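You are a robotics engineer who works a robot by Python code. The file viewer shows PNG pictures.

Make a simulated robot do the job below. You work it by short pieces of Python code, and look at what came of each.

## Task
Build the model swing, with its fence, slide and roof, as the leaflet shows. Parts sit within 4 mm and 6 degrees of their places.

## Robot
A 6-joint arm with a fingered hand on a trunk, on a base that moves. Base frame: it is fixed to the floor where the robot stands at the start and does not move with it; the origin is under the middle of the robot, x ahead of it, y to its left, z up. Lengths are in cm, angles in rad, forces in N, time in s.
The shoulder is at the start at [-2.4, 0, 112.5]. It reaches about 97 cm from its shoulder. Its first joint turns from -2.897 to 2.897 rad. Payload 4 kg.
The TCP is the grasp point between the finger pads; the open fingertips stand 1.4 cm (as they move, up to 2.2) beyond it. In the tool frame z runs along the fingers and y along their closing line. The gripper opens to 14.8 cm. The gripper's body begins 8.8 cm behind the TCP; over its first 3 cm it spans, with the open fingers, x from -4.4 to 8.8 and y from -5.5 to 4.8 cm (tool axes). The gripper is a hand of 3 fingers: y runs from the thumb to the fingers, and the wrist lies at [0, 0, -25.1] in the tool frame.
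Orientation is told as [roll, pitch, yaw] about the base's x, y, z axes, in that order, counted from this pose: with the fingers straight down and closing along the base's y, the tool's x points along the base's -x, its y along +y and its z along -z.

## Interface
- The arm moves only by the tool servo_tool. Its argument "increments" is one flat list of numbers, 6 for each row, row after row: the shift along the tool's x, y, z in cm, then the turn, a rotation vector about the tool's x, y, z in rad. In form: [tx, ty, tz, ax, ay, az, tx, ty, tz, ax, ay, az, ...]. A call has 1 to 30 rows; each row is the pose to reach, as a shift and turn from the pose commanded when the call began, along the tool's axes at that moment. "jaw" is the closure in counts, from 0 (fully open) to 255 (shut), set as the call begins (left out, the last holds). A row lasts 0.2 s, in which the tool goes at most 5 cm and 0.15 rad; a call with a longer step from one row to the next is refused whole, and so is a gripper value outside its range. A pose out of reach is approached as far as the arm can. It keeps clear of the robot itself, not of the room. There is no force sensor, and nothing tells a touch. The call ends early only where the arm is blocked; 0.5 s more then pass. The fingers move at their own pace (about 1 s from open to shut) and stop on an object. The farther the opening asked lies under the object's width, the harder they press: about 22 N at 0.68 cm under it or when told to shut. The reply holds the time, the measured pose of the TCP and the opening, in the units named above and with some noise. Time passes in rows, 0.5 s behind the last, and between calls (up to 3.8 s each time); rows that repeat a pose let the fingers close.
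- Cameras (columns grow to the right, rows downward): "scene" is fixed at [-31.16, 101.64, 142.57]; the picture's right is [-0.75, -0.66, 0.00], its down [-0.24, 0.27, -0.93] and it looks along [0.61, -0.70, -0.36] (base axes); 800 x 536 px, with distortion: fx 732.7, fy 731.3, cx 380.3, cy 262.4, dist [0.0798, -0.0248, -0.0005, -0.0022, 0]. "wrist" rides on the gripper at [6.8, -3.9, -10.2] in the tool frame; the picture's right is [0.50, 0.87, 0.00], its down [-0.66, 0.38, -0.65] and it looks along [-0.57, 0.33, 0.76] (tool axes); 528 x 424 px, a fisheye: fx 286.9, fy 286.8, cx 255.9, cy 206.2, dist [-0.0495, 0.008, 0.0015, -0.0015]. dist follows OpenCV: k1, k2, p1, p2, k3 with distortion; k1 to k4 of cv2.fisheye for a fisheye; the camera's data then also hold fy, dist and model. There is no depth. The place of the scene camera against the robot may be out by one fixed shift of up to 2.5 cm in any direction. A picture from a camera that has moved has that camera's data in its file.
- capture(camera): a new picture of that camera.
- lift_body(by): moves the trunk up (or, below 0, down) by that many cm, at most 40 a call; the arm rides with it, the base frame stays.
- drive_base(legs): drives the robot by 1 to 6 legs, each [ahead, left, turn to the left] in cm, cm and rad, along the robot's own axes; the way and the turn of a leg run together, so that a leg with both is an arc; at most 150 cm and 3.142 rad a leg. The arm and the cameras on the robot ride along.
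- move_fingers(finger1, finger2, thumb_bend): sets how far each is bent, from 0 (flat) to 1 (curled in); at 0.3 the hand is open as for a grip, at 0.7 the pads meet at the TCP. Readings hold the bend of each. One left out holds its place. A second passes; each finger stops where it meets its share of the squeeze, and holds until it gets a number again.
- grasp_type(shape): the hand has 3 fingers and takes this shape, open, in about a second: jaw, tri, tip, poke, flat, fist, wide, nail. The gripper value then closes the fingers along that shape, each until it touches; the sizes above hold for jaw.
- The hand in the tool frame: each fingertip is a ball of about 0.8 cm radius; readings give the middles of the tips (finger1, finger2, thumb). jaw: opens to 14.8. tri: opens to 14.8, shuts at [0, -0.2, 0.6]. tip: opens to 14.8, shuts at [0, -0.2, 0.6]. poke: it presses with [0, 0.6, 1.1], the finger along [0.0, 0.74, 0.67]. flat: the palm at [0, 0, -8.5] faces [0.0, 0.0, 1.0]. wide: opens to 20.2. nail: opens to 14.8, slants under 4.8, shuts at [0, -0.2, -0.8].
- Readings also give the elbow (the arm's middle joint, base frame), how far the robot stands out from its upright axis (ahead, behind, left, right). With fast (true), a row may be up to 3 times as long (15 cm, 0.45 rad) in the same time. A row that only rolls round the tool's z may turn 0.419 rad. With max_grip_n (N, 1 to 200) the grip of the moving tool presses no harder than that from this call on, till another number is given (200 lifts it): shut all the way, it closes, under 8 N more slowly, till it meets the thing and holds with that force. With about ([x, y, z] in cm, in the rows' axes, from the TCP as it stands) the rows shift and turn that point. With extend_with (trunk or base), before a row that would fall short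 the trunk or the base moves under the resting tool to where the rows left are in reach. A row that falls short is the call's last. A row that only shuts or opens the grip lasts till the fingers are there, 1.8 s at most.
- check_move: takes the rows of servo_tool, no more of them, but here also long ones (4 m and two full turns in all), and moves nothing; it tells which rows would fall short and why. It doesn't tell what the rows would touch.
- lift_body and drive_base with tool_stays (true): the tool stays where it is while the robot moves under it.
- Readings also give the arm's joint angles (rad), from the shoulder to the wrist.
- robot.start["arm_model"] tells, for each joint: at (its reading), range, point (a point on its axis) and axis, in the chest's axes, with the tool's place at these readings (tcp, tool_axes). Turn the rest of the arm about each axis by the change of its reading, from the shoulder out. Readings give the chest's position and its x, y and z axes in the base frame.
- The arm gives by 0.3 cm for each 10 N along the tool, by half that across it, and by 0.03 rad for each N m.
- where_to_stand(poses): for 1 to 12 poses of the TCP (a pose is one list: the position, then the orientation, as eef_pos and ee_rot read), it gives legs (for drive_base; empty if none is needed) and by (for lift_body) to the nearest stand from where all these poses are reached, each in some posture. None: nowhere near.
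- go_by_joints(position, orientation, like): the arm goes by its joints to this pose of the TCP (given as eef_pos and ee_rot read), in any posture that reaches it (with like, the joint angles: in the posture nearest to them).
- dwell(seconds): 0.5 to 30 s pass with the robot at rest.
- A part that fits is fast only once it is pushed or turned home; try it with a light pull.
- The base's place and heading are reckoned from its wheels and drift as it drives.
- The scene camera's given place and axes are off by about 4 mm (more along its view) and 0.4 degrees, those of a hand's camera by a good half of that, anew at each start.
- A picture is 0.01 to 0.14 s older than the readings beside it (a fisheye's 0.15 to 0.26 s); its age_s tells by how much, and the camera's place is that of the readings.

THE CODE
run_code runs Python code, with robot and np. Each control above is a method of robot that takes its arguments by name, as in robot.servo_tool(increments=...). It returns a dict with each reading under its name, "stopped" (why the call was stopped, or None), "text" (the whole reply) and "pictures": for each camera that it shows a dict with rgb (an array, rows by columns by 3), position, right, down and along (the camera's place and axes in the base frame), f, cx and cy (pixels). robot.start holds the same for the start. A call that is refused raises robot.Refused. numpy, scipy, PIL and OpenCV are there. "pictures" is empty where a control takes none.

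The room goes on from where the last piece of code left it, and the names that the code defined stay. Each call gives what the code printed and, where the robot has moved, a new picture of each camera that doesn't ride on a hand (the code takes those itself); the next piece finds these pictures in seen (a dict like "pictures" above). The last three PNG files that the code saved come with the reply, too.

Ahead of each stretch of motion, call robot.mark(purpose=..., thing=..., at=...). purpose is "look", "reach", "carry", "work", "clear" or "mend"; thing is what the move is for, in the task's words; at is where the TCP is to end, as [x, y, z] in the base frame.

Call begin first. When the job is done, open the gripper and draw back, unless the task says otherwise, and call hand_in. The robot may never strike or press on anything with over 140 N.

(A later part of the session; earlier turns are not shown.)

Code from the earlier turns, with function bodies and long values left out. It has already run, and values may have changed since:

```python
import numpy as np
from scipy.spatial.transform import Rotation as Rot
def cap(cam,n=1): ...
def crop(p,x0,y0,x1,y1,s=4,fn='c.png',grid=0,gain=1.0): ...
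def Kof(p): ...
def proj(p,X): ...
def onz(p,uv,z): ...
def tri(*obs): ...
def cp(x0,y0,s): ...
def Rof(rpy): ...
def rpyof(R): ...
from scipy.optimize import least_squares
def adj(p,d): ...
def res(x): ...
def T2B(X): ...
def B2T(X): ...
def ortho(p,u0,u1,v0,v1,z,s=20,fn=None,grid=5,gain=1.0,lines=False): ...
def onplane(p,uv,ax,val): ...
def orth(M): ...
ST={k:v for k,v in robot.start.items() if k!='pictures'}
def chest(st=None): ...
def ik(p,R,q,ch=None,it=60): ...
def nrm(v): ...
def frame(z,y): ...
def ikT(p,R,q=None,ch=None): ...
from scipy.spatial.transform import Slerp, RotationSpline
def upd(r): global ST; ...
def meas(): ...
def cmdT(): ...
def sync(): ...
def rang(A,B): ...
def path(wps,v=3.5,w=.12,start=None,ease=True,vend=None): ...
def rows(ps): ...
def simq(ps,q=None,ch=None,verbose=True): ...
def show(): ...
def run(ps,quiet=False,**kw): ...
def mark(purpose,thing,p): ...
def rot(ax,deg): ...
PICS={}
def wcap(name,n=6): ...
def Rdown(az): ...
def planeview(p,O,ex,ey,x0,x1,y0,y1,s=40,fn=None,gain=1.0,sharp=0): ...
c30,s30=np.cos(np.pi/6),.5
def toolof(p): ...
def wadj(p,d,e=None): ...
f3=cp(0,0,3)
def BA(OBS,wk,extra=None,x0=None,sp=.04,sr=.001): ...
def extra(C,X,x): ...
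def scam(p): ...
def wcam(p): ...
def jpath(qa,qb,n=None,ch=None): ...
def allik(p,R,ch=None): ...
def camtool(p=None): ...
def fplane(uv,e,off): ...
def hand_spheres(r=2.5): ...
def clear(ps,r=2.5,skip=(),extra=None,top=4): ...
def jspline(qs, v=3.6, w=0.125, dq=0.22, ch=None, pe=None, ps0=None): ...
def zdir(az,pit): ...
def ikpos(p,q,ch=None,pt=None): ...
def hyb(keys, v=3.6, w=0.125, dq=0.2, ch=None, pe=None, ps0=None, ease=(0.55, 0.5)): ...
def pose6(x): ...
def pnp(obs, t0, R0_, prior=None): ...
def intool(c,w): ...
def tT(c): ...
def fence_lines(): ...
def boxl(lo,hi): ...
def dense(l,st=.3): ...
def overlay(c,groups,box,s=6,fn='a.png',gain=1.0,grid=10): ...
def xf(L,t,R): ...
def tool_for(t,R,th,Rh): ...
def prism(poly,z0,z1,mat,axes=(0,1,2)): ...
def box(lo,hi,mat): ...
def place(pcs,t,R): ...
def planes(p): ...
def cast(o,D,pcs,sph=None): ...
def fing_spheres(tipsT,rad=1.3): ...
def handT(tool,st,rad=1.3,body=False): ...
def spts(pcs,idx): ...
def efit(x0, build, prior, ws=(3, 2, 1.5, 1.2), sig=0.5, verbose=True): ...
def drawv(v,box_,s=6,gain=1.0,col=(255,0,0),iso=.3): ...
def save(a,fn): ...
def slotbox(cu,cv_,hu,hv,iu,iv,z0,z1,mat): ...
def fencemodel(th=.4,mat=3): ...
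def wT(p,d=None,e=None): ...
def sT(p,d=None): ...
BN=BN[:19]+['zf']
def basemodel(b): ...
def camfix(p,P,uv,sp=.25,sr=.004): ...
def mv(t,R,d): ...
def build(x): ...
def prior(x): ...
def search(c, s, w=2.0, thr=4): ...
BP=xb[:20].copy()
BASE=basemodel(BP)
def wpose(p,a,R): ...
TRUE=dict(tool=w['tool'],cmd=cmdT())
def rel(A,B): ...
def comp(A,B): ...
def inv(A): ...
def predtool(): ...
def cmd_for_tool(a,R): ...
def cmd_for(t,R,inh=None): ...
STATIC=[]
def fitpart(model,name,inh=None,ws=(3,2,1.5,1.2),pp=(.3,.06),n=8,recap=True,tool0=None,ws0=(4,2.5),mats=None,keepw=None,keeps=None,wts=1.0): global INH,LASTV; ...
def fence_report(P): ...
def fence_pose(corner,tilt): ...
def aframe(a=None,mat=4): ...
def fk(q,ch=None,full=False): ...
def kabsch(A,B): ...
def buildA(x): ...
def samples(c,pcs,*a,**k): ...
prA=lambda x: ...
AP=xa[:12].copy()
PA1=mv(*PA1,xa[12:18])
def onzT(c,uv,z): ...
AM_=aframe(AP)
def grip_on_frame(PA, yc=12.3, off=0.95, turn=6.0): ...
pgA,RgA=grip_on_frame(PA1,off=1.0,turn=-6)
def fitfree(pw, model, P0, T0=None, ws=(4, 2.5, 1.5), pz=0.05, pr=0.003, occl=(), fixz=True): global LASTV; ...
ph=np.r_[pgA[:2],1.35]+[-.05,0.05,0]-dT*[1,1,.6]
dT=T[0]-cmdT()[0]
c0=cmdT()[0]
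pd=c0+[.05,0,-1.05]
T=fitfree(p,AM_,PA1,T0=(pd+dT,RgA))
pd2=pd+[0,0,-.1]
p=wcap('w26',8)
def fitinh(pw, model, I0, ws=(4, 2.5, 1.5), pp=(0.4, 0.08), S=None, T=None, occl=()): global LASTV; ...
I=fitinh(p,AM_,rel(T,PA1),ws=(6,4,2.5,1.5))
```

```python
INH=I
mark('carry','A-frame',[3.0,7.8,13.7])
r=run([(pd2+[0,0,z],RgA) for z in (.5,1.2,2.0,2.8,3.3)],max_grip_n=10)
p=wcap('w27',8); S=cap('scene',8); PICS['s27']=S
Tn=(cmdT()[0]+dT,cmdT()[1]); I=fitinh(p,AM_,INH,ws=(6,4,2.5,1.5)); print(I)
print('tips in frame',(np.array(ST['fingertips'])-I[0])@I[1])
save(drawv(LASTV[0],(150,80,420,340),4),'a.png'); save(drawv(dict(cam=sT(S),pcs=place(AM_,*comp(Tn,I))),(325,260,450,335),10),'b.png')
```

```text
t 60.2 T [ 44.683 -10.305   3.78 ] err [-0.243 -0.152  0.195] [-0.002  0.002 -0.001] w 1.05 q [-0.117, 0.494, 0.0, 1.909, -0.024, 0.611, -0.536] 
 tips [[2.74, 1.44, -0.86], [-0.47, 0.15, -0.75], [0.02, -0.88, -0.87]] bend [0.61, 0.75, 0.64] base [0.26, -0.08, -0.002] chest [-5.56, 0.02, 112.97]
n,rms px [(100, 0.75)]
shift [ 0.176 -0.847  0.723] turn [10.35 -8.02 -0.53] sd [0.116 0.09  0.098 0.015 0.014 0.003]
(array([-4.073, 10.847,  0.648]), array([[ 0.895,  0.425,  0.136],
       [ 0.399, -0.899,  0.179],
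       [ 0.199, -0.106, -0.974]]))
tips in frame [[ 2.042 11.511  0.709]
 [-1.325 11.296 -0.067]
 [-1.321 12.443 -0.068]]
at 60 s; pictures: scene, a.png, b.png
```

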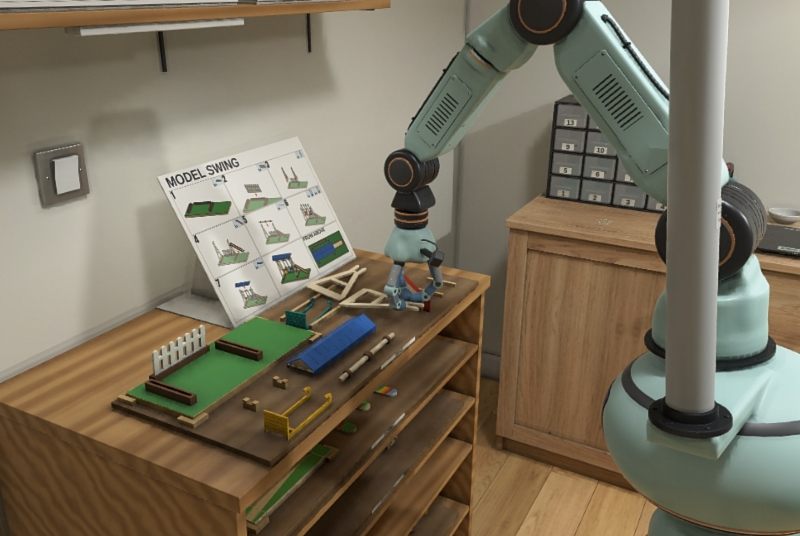

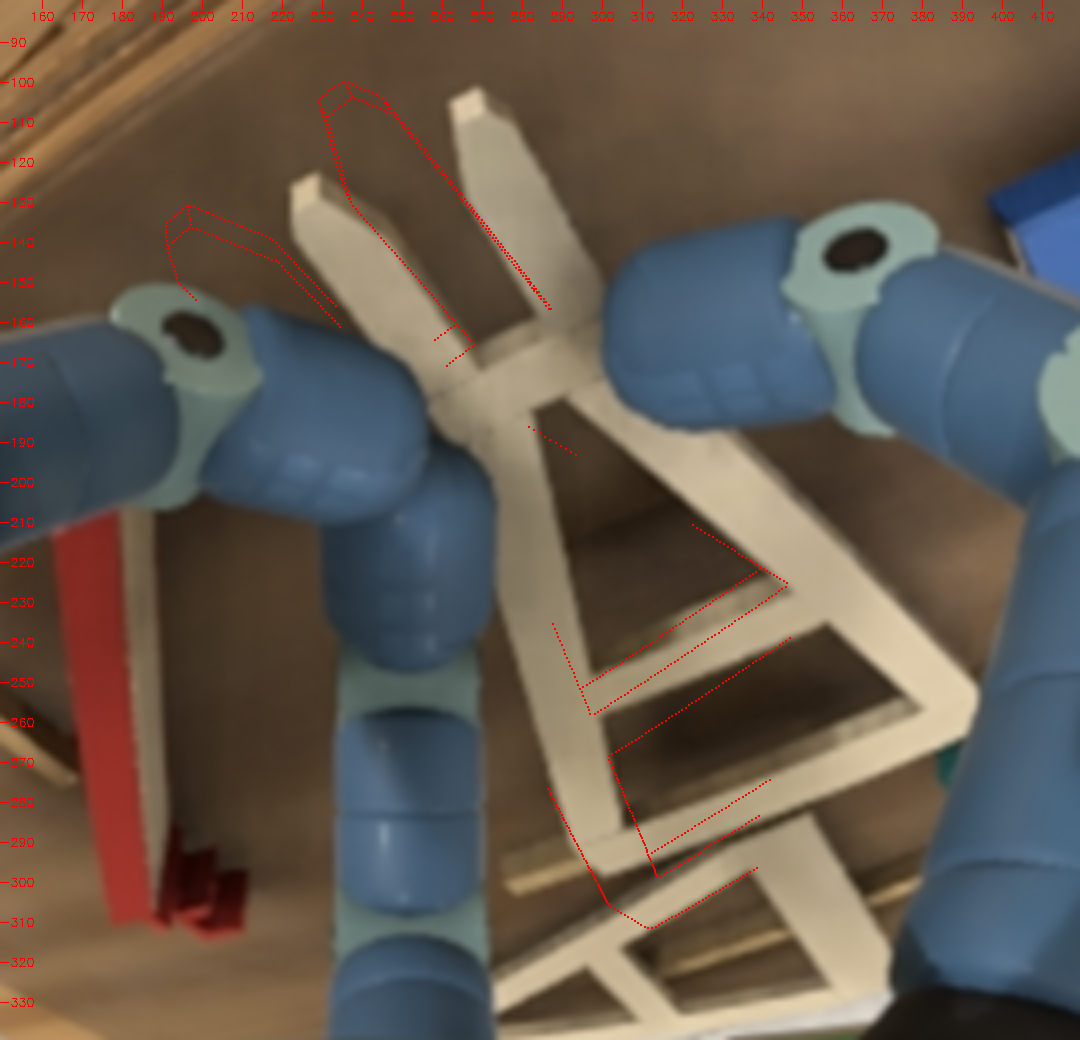

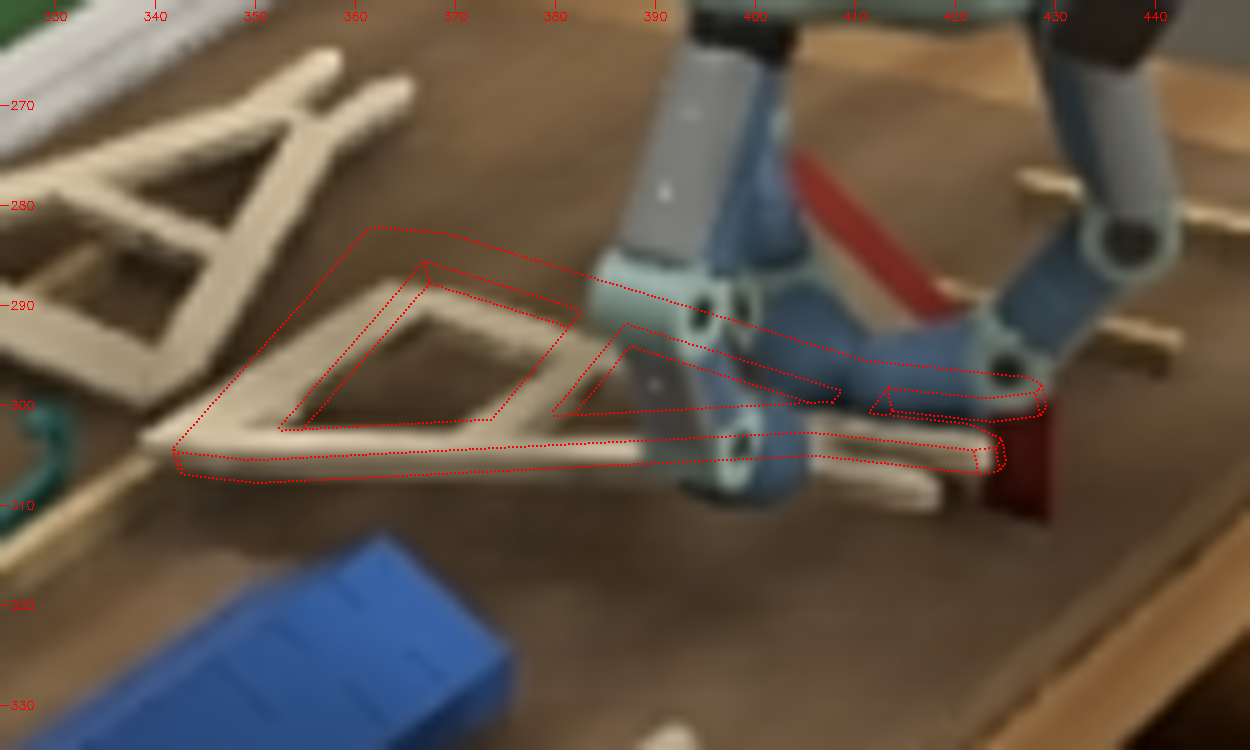

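```python
def acorn(n,s,z=.25):
    th,hb,yb,xi,yn,xn,xni,yf,xf_,yt,c0,c1=AP; xin=lambda y:xi+(xni-xi)*(y-yb)/(yn-yb)
    x,y={'fork':(xf_,yf),'apex':(xni,yn),'c1':(xin(c1),c1),'c0':(xin(c0),c0),'win':(xi,yb),'base':(hb-.05,.05),'sh':(hb,yb),'tip':(xn-.3,yt),'neck':(xn,yn)}[n]
    return [s*x,y,z]
c4=cp(150,80,4); CT=camtool()
pk=[('fork',-1,482,372),('fork',1,549,340),('apex',-1,533,413),('apex',1,566,398),('c1',-1,595,697),('c1',1,790,592),('c0',-1,601,714),('c0',1,828,622),('win',-1,624,832),('win',1,921,709),('base',-1,603,877),('tip',-1,306,200),('tip',1,470,117)]
t_,R_,oo=pnp([(CT,[acorn(a,b) for a,b,_,_ in pk],[c4(u,v) for _,_,u,v in pk],.6)],*INH); print(oo.cost)
I=fitinh(p,AM_,(t_,R_),ws=(2.5,1.5),S=S,T=Tn); print(I, np.degrees(Rot.from_matrix(INH[1].T@I[1]).as_rotvec()))
print('tips in frame',(np.array(ST['fingertips'])-I[0])@I[1]); print(comp(Tn,I))
save(drawv(LASTV[0],(150,80,420,340),4),'a.png'); save(drawv(LASTV[1],(325,260,450,335),10),'b.png')
```

```text
15.151832027408547
n,rms px [(165, 0.2), (58, 0.09)]
shift [ 0.097 -0.093 -0.101] turn [-0.26  1.07  0.2 ] sd [0.031 0.026 0.03  0.005 0.005 0.001]
(array([-5.084, 11.143,  1.613]), array([[ 0.857,  0.514, -0.032],
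       [ 0.514, -0.85 ,  0.116],
       [ 0.032, -0.116, -0.993]])) [ 6.586  1.648 -5.905]
tips in frame [[ 1.634 12.555  1.082]
 [-1.777 11.987  0.927]
 [-1.891 13.128  0.912]]
(array([44.319,  2.177,  1.755]), array([[-0.997, -0.075, -0.023],
       [ 0.071, -0.99 ,  0.118],
       [-0.032,  0.116,  0.993]]))
at 60 s; pictures: a.png, b.png
```

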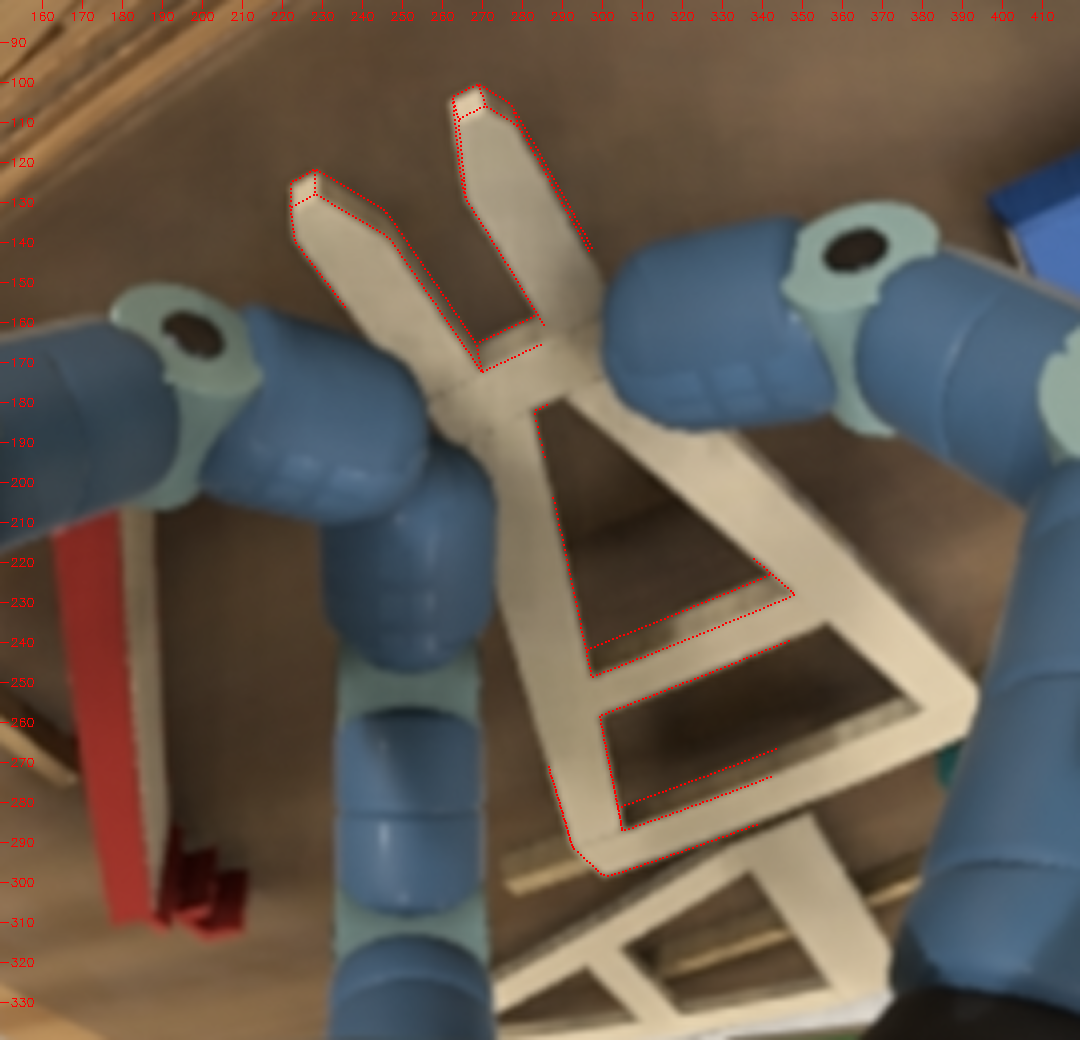

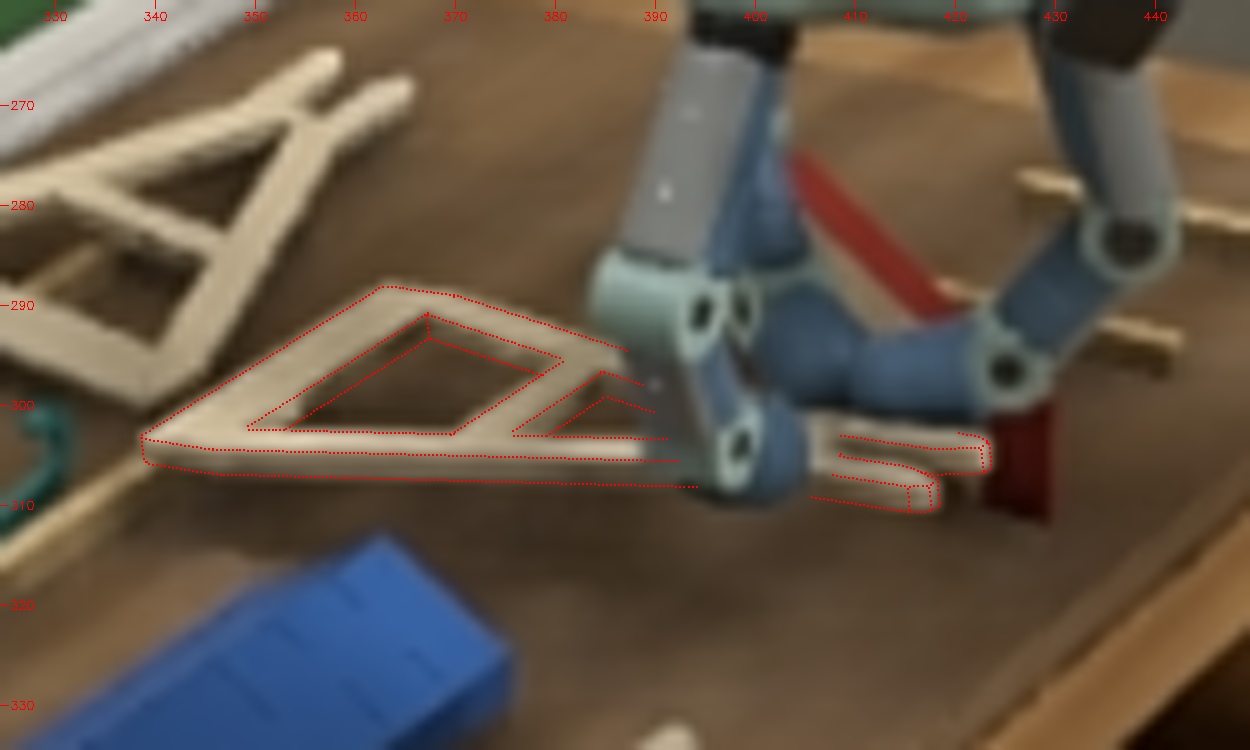

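```python
INH=I
r=upd(robot.dwell(seconds=3)); show()
p=wcap('w28',8)
I=fitinh(p,AM_,INH,ws=(3,2,1.5)); print(I)
print('tips in frame',(np.array(ST['fingertips'])-I[0])@I[1])
d=np.abs(p['rgb']-PICS['w27']['rgb']).mean(2); print(d.max(),(d>12).sum())
save(drawv(LASTV[0],(150,80,420,340),4),'a.png')
```

```text
t 63.2 T [ 44.663 -10.301   3.74 ] err [-0.263 -0.148  0.155] [-0.004  0.001 -0.001] w 1.05 q [-0.117, 0.494, 0.0, 1.909, -0.024, 0.611, -0.534] 
 tips [[2.74, 1.44, -0.86], [-0.47, 0.15, -0.75], [0.02, -0.88, -0.87]] bend [0.61, 0.75, 0.64] base [0.26, -0.08, -0.002] chest [-5.55, 0.02, 112.97]
n,rms px [(164, 0.22)]
shift [-0.048 -0.01   0.007] turn [-0.08  0.07  0.21] sd [0.032 0.027 0.032 0.006 0.006 0.001]
(array([-5.131, 11.133,  1.621]), array([[ 0.855,  0.517, -0.034],
       [ 0.518, -0.848,  0.114],
       [ 0.03 , -0.115, -0.993]]))
tips in frame [[ 1.639 12.577  1.091]
 [-1.77  11.998  0.943]
 [-1.888 13.138  0.928]]
79.95833333333333 7428
at 63 s; pictures: scene, a.png
```

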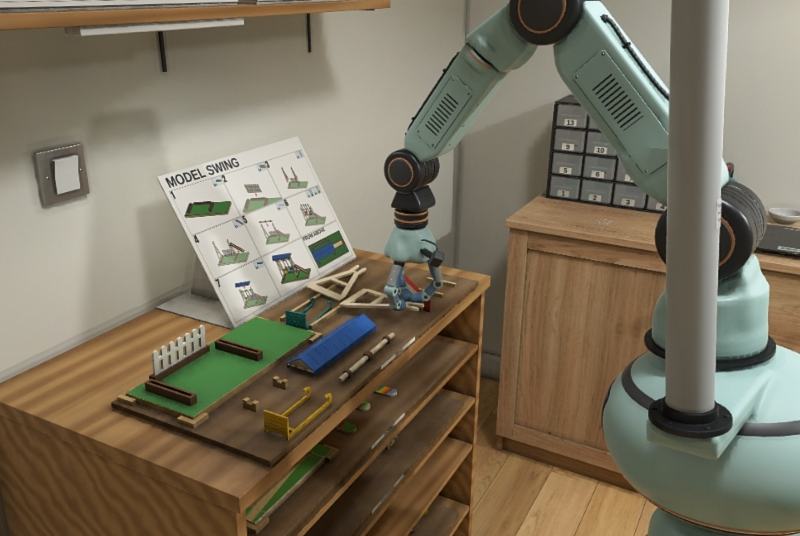

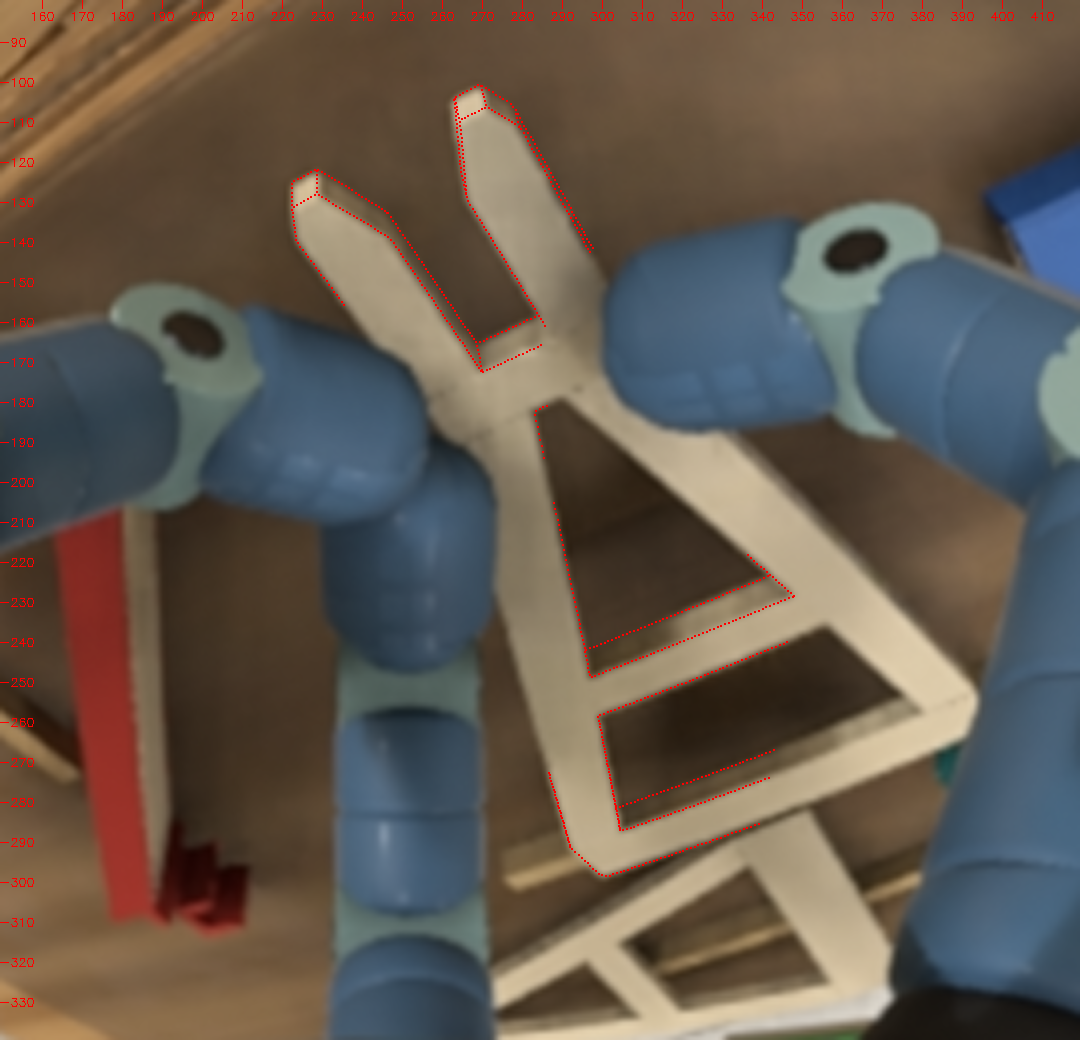

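```python
INH=I
RA=np.c_[[0,1,0],[0,0,1],[1,0,0.]]
TRUE['tool']=(cmdT()[0]+[0.1,0.1,0.1],cmdT()[1]); TRUE['cmd']=cmdT()
ch_=cmd_for(np.array([1.97,6.6,4.6]),RA); print(ch_[0],ch_[1][:,2],allik(*ch_))
acor=np.array([[x,y,0] for x,y in [(-4,0),(-2,0),(0,0),(2,0),(4,0),(-4,1.7),(4,1.7),(-2.8,6),(2.8,6),(0,6),(-1.2,15.5),(1.2,15.5)]])
ex=np.c_[acor@INH[1].T+INH[0],np.full(len(acor),.3)]
c0=cmdT(); SL=Slerp([0,1],Rot.from_matrix([c0[1],ch_[1]])); Ri=lambda u:SL(u).as_matrix()
wps=[(c0[0]+[-.5,.5,4.5],Ri(.03)),([36,-5,15.5],Ri(.3)),([20,2,20],Ri(.75)),(ch_[0]+[3,-.8,2.2],Ri(.97)),ch_]
ps=path(wps,v=2.8,w=.1); Q,E=simq(ps); print(clear(ps,2.0,extra=ex,top=6))
print(robot.check_move(increments=rows(ps[:30]))['text'])
```

```text
[ 2.035  5.077 16.782] [-0.993  0.03  -0.115] [array([-0.416,  1.001,  0.   ,  1.172, -1.536, -1.277, -2.84 ]), array([-0.416,  1.001,  0.   ,  1.172,  1.605,  1.277,  0.302])]
n 25 maxerr 0.00 maxstep [0.039 0.038 0.    0.085 0.089 0.118 0.065] end [-0.416  1.001  0.     1.171  1.605  1.277  0.302] min|j6| 0.61
[('slide', (0.83, 0, (-7.7, 7.6, 1.3))), ('teal', (1.24, 0, (-1.7, 13.2, 1.7))), ('fence', (1.36, 22, (-1.7, 13.2, 1.7))), ('slotA', (1.6, 24, (-1.7, 13.2, 1.7))), ('A2', (2.24, 0, (-5.1, 11.1, 1.6))), ('slotF', (2.7, 24, (-1.7, 13.2, 1.7)))]
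every row is in reach
fingertips at the last pose, as now bent (base frame): [[54.6, 50.3, 102.7], [51.3, 49.7, 102.2], [51.2, 49.7, 103.3]]
at 63 s; pictures: scene
```

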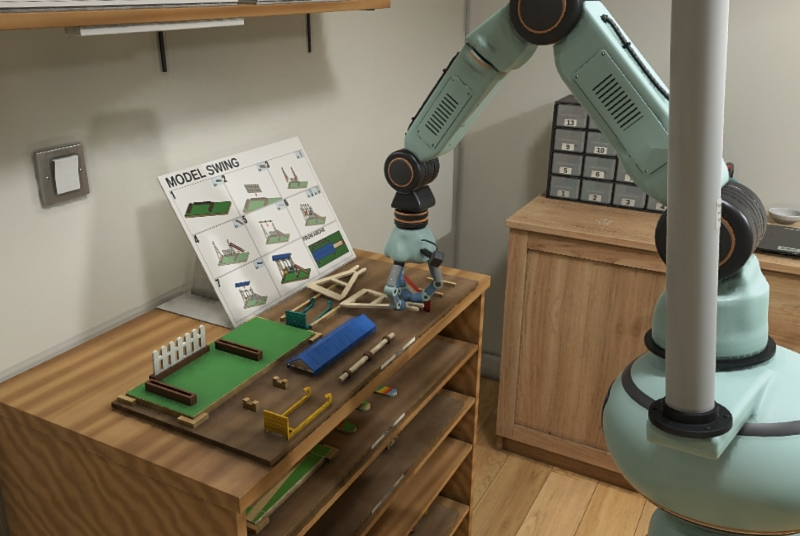

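```python
r=run(ps)
p=wcap('w29',8); S=cap('scene',8); PICS['s29']=S
T=predtool(); F=place(AM_,*comp(T,INH))
save(drawv(dict(cam=wpose(p,*T),pcs=BASE+STATIC+F,sph=handT(T,ST)),(0,0,528,424),3),'a.png'); save(drawv(dict(cam=sT(S),pcs=F),(110,240,270,415),7),'b.png')
```

```text
t 68.7 T [ 1.854  5.001 16.8  ] err [-0.181 -0.076  0.018] [-0.001 -0.002 -0.001] w 1.04 q [-0.421, 0.995, 0.0, 1.182, 1.609, 1.274, 0.298] 
 tips [[2.74, 1.44, -0.86], [-0.47, 0.15, -0.75], [0.02, -0.88, -0.87]] bend [0.61, 0.75, 0.64] base [0.26, -0.08, -0.002] chest [-5.56, 0.02, 112.97]
at 69 s; pictures: scene, a.png, b.png
```

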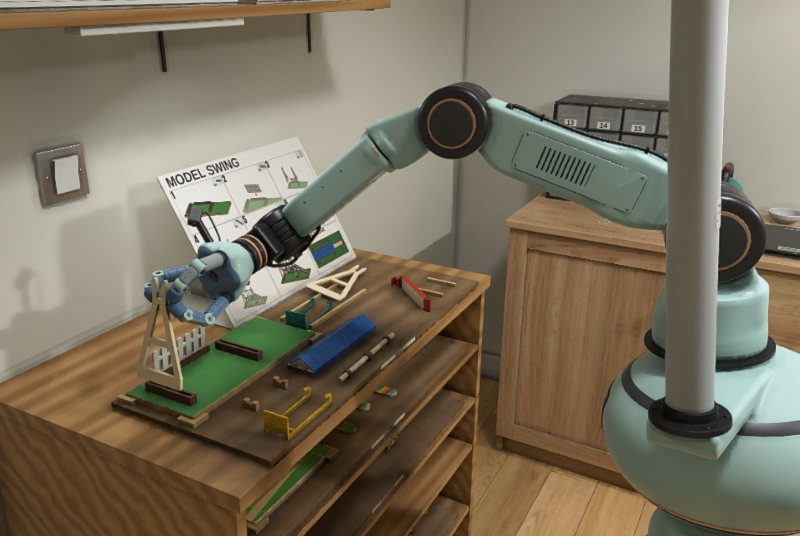

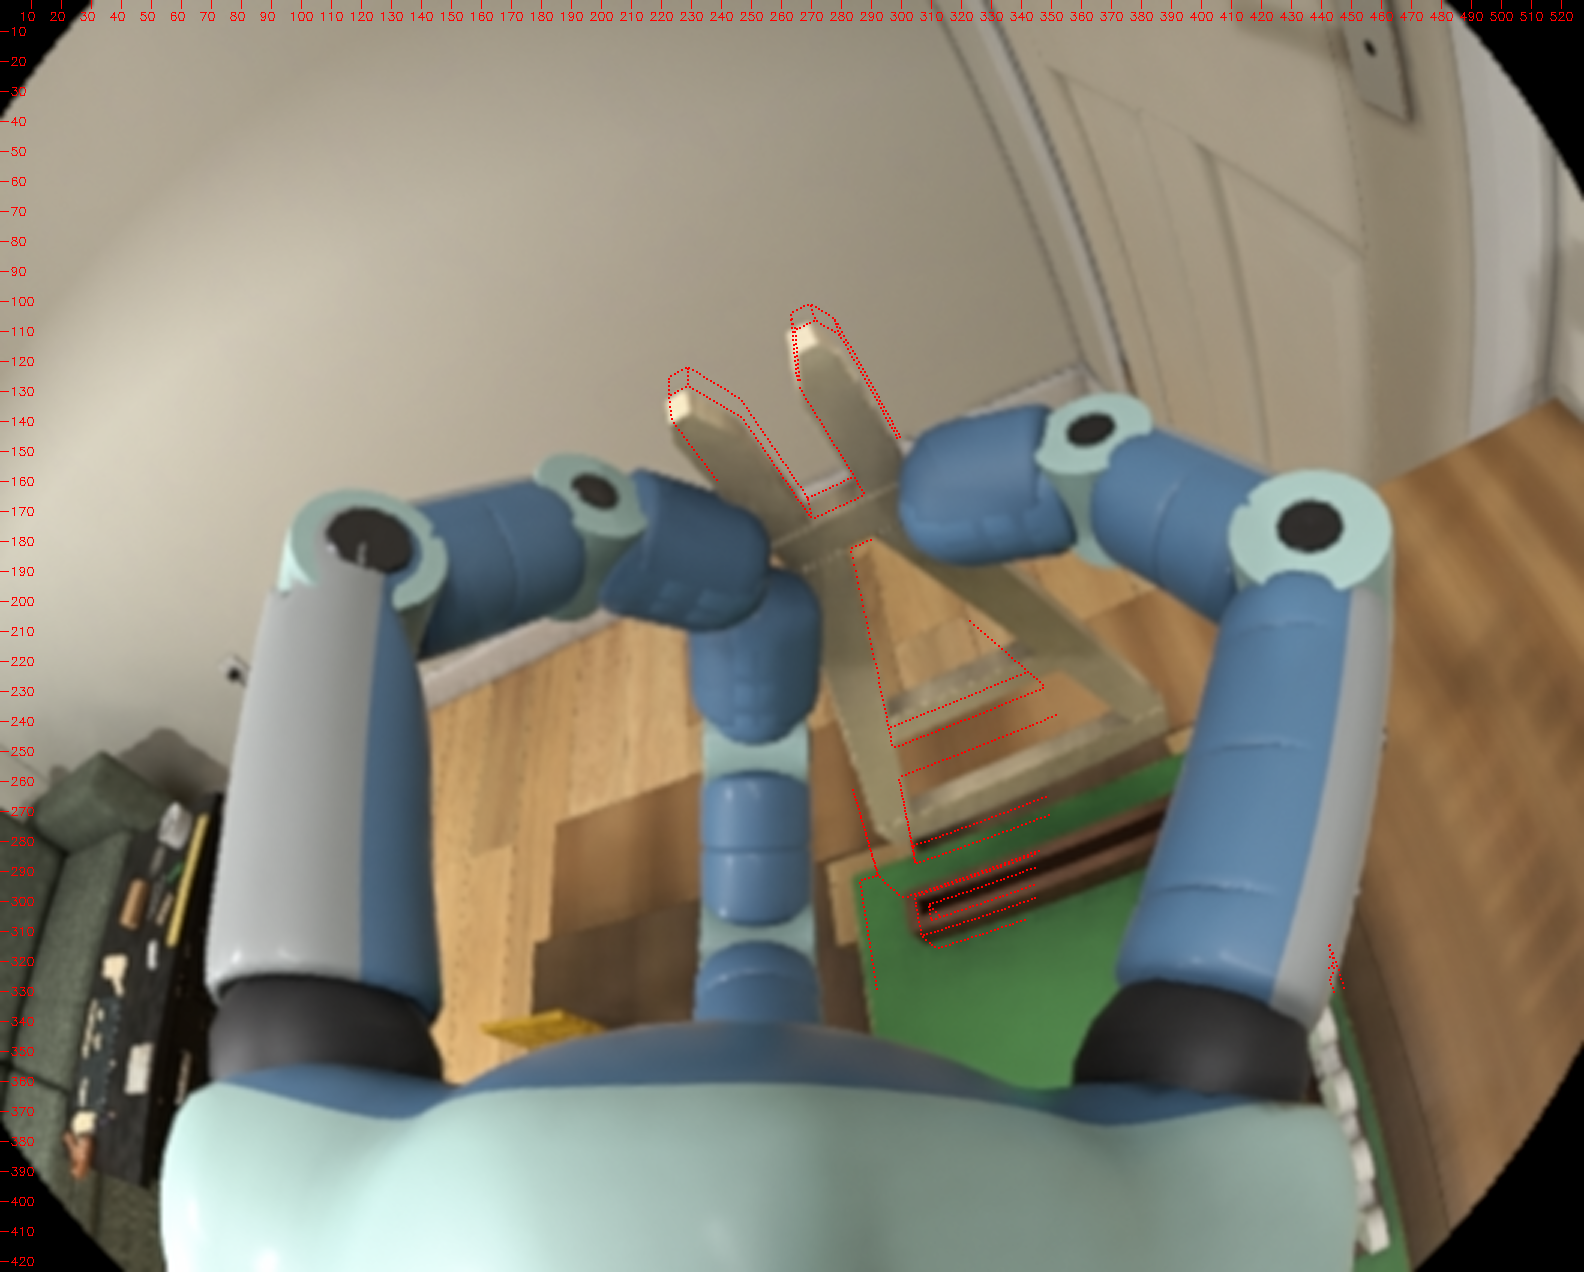

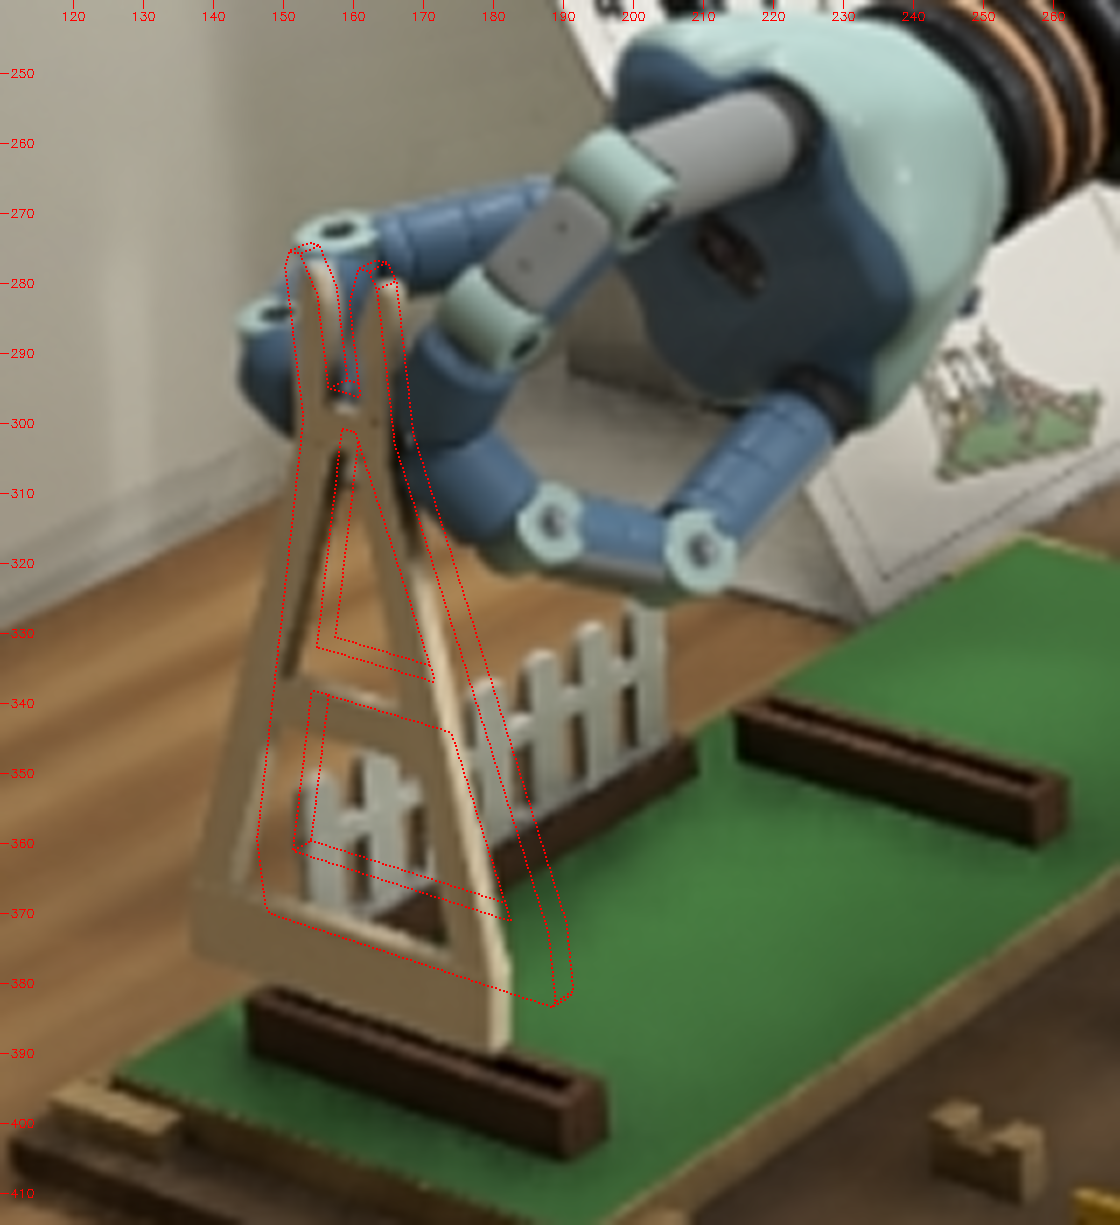

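```python
def fing_chain(r,z,shape):
    L3=2.15
    if shape=='nail' and r<3.4: th=np.radians(63+(3.2-r)*3)
    else: th=np.radians(np.interp(r,[.6,1.7,2.9,5,8.2],[45,40,30,12,-14]))
    dip=np.array([r+L3*np.sin(th),z-L3*np.cos(th)]); b=np.array([3.3,-9.0]); d=dip-b; D=np.linalg.norm(d); L1,L2=5.4,3.27
    a=np.arccos(np.clip((L1*L1+D*D-L2*L2)/(2*L1*D),-1,1)); an=np.arctan2(d[0],d[1])+a
    return np.array([b,b+L1*np.array([np.sin(an),np.cos(an)]),dip,[r,z]])
def fing_spheres(tipsT,rad=1.3,shape='jaw'):
    S=[]
    for e,tp in zip(([c30,.5],[-c30,.5],[0,-1]),tipsT):
        ch=fing_chain(tp[0]*e[0]+tp[1]*e[1],tp[2],shape)
        for a,b in zip(ch,ch[1:]):
            for u in np.linspace(0,1,8):
                q=a+(b-a)*u; S.append([q[0]*e[0],q[0]*e[1],q[1],rad])
    return np.array(S)
def handT(tool,st,rad=1.25,body=False):
    S=fing_spheres(st['fingertips'],min(rad,1.3),st['shape'])
    if body: S=np.vstack([S,hand_spheres()[-7:]*[1,1,1,1.15],[[0,0,-11.2,5.6]]])
    S[:,:3]=S[:,:3]@tool[1].T+tool[0]; return S
print(fing_chain(3.2,-.69,'nail'),fing_chain(1.66,.51,'jaw'),fing_chain(8.2,.6,'jaw'))
def base_init(pw,T0,P,uv):
    f=lambda x:np.r_[(proj(wpose(pw,*mv(*T0,x)),np.array(P,float))-uv).ravel()/.7,x[:3]/.3,x[3:]/.005]
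    o=least_squares(f,np.zeros(6),loss='soft_l1'); print('hand',o.x.round(3),o.cost); return mv(*T0,o.x)
b=dict(zip(BN,BP))
T=base_init(p,predtool(),[[b['U0'],b['V0'],b['zp']],[b['uA']-b['hu'],b['vA']-b['hv'],b['zs']],[b['uA']+b['hu'],b['vA']-b['hv'],b['zp']]],np.array([f3(853,876),f3(907,893),f3(926,943)]))
s7=cp(110,240,7)
pk=[('apex',-1,850,556),('apex',1,870,540),('c0',1,1058,672),('win',-1,912,824),('win',1,1132,720),('base',-1,893,847),('tip',-1,683,418),('tip',1,803,348)]
sk=[('base',-1,492,1050),('base',1,192,945),('win',-1,447,958),('win',1,232,892),('c0',1,268,712),('tip',1,313,266),('tip',-1,385,290)]
t_,R_,oo=pnp([(wpose(p,*T),[acorn(a,b_) for a,b_,_,_ in pk],[f3(u,v) for _,_,u,v in pk],1.),(sT(S),[acorn(a,b_,-.25) for a,b_,_,_ in sk],[s7(u,v) for _,_,u,v in sk],.7)],*comp(T,INH)); print(oo.cost)
def a_report(P):
    c=np.array([[-4,0,0],[4,0,0]])@P[1].T+P[0]
    print('front',c[0],'back',c[1],'lean(+U) %.2f tilt(+V) %.2f'%(np.degrees(np.arcsin(P[1][0,1])),np.degrees(np.arcsin(P[1][1,1]))))
P=fitpart(AM_,'29',inh=rel(T,(t_,R_)),tool0=T,recap=False,ws0=(2.5,),ws=(2.5,1.5,1.2)); a_report(P)
print('tips in frame',(np.array(ST['fingertips'])-INH[0])@INH[1])
save(drawv(LASTV[0],(200,90,460,350),6),'a.png'); save(drawv(LASTV[1],(125,265,215,410),8),'b.png')
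```

```text
[[ 3.3   -9.   ]
 [ 6.482 -4.637]
 [ 5.116 -1.666]
 [ 3.2   -0.69 ]] [[ 3.3   -9.   ]
 [ 4.884 -3.838]
 [ 3.047 -1.133]
 [ 1.66   0.51 ]] [[ 3.3   -9.   ]
 [ 6.019 -4.335]
 [ 7.68  -1.486]
 [ 8.2    0.6  ]]
hand [ 0.184  0.19  -0.035  0.001 -0.001  0.001] 1.3227054988356175
14.21148515430868
n,rms px [(565, 0.19), (112, 0.16)]
tool vs pred [-0.153 -0.051 -0.385  0.     0.002  0.002] slip [ 0.066 -0.005  0.281] [-0.55  0.94 -0.01]
front [0.434 2.882 4.178] back [ 0.164 10.877  4.314] lean(+U) 7.68 tilt(+V) -0.71
tips in frame [[ 1.619 12.754  1.146]
 [-1.793 12.201  0.964]
 [-1.892 13.331  0.794]]
at 69 s; pictures: a.png, b.png
```

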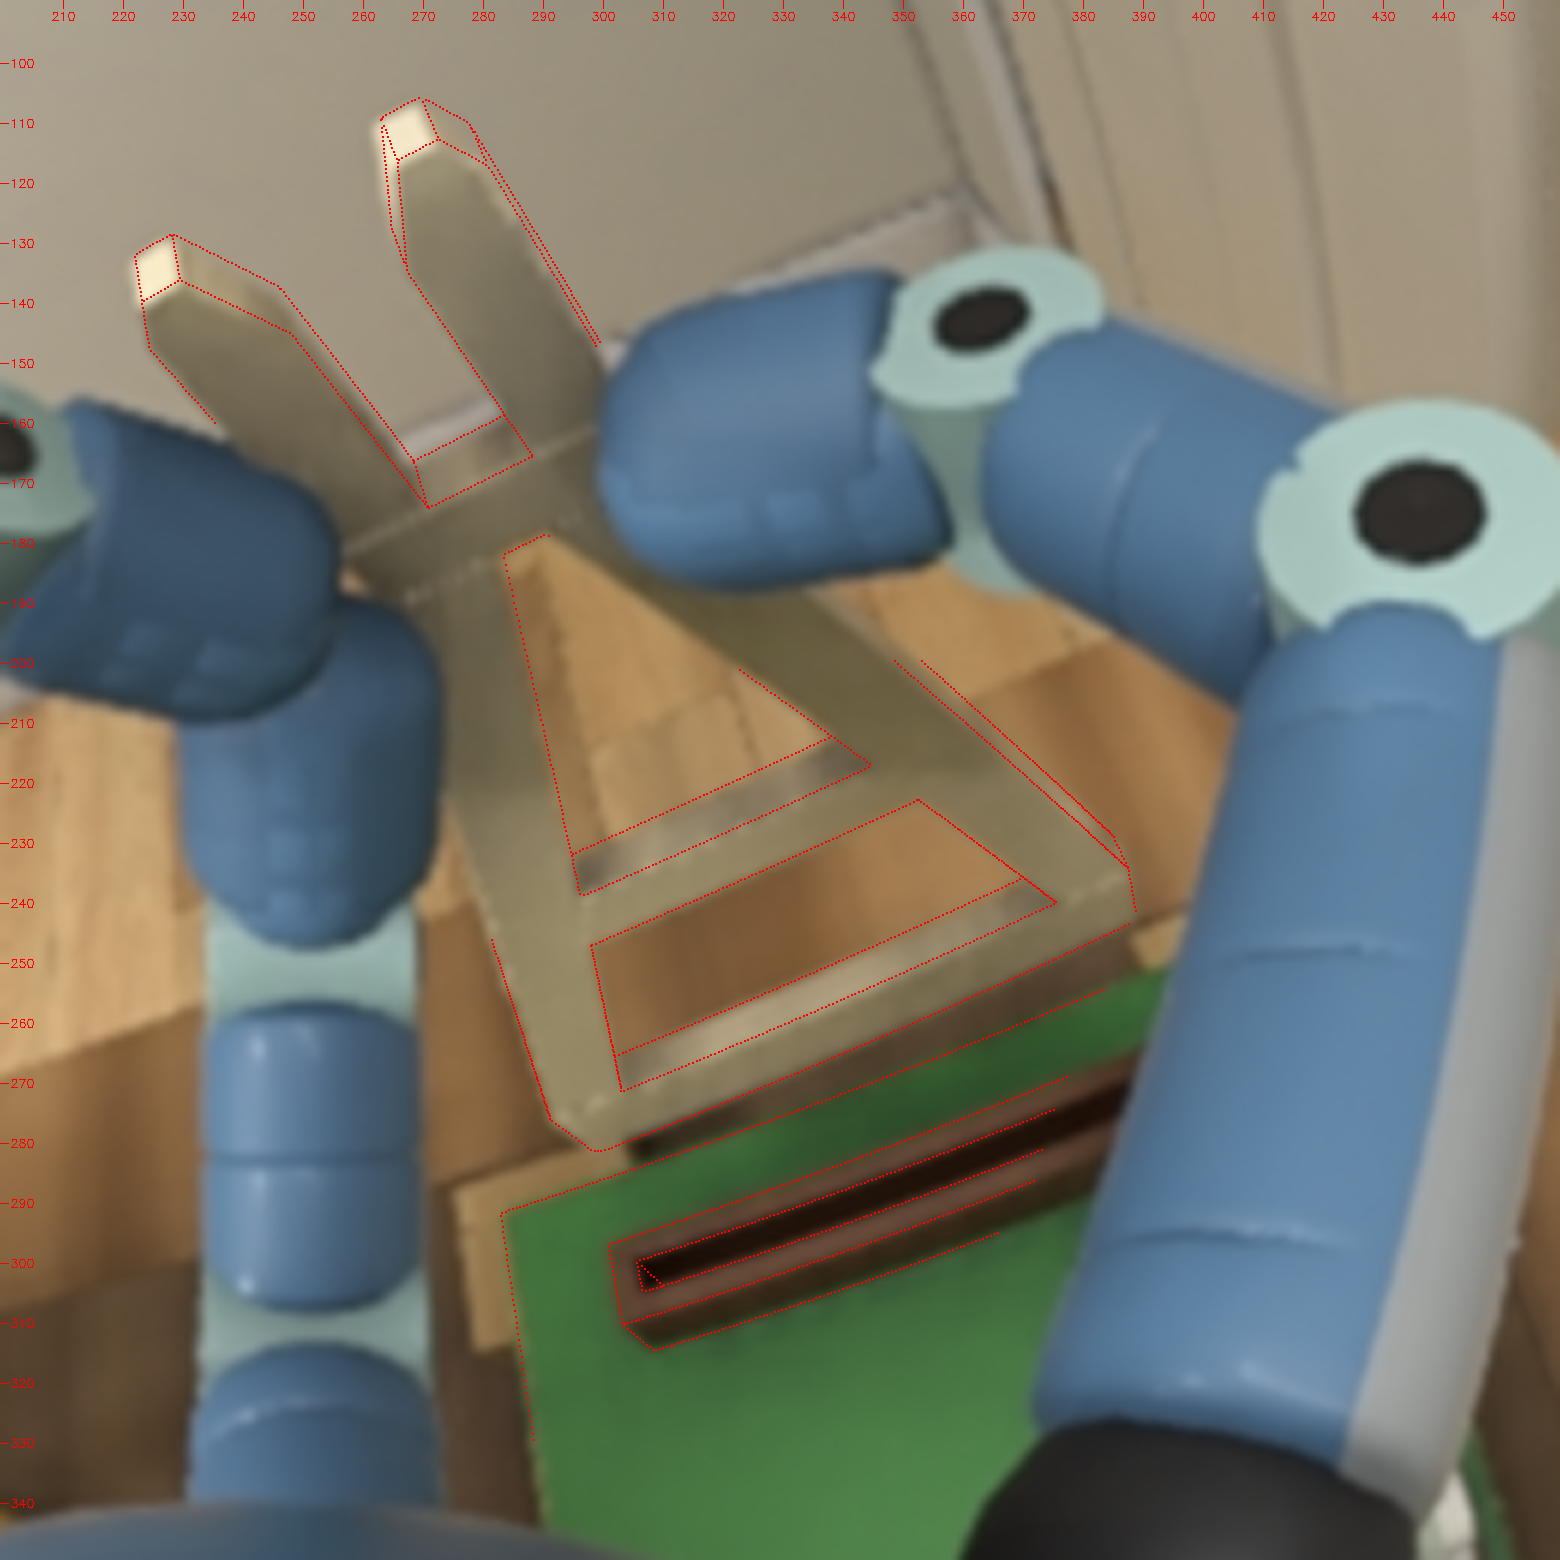

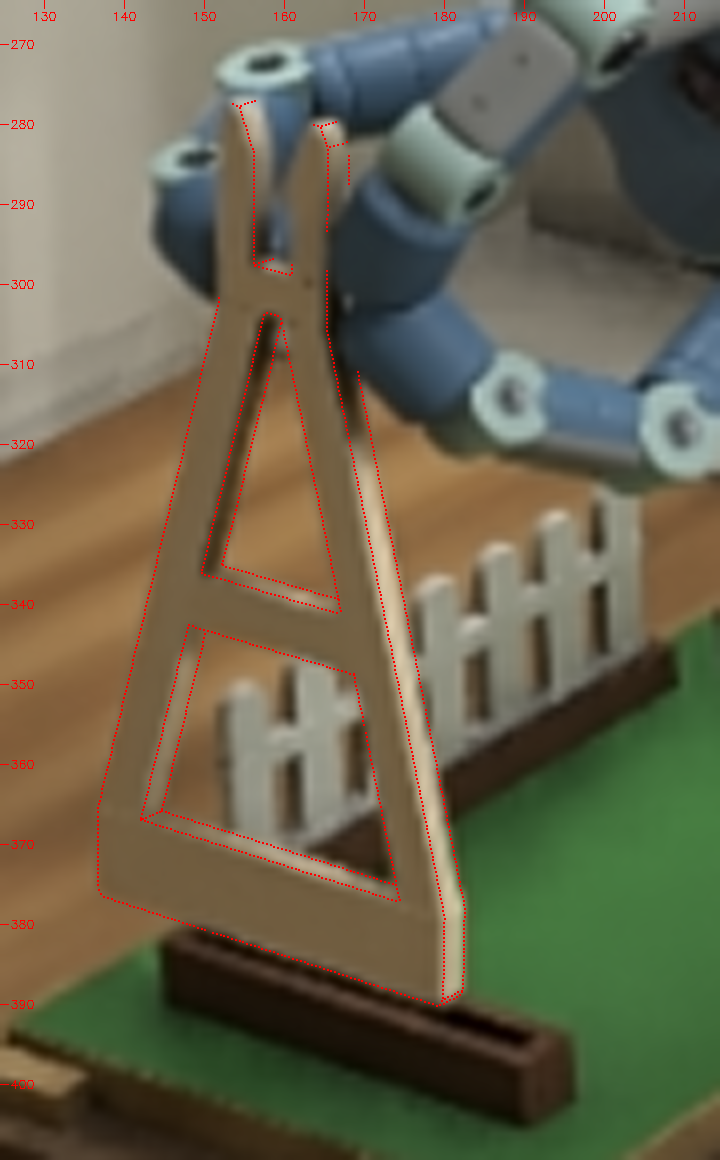

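```python
def a_pose(front,tilt,lean=0):
    R=rot([0,1,0],lean)@rot([1,0,0],tilt)@RA; return np.array(front,float)-R@[-4,0,0],R
Pt=a_pose([1.97,2.85,2.9],2.5); a_report(Pt)
c=cmd_for(*Pt); cm=cmd_for(*a_pose([1.8,2.85,3.6],2.0,1.0)); ps=path([cm,c],v=.6,w=.05); simq(ps)
r=run(ps)
P=fitpart(AM_,'30',ws=(4,2.5,1.5,1.2)); a_report(P)
save(drawv(LASTV[0],(200,90,460,350),5),'a.png'); save(drawv(dict(LASTV[1],pcs=LASTV[1]['pcs']+BASE,occl=()),(125,345,215,415),12),'b.png')
```

```text
front [1.97 2.85 2.9 ] back [ 1.97  10.842  3.249] lean(+U) 0.00 tilt(+V) -2.50
n 6 maxerr 0.00 maxstep [0.005 0.025 0.    0.027 0.017 0.038 0.006] end [-0.433  0.93   0.     1.257  1.545  1.145  0.286] min|j6| 1.14
t 70.1 T [ 1.935  4.545 15.82 ] err [-0.071 -0.105  0.125] [-0.     0.001 -0.001] w 1.04 q [-0.436, 0.922, 0.0, 1.271, 1.55, 1.141, 0.281] 
 tips [[2.74, 1.44, -0.86], [-0.47, 0.15, -0.75], [0.02, -0.88, -0.87]] bend [0.61, 0.75, 0.64] base [0.26, -0.08, -0.002] chest [-5.56, 0.02, 112.97]
n,rms px [(484, 0.24), (91, 0.31)]
tool vs pred [ 0.015 -0.053  0.103  0.002  0.003 -0.006] slip [0.069 0.053 0.041] [ 0.3  -0.19 -0.37]
front [1.982 2.878 3.02 ] back [ 2.078 10.867  3.426] lean(+U) -0.07 tilt(+V) -2.91
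at 70 s; pictures: scene, a.png, b.png
```

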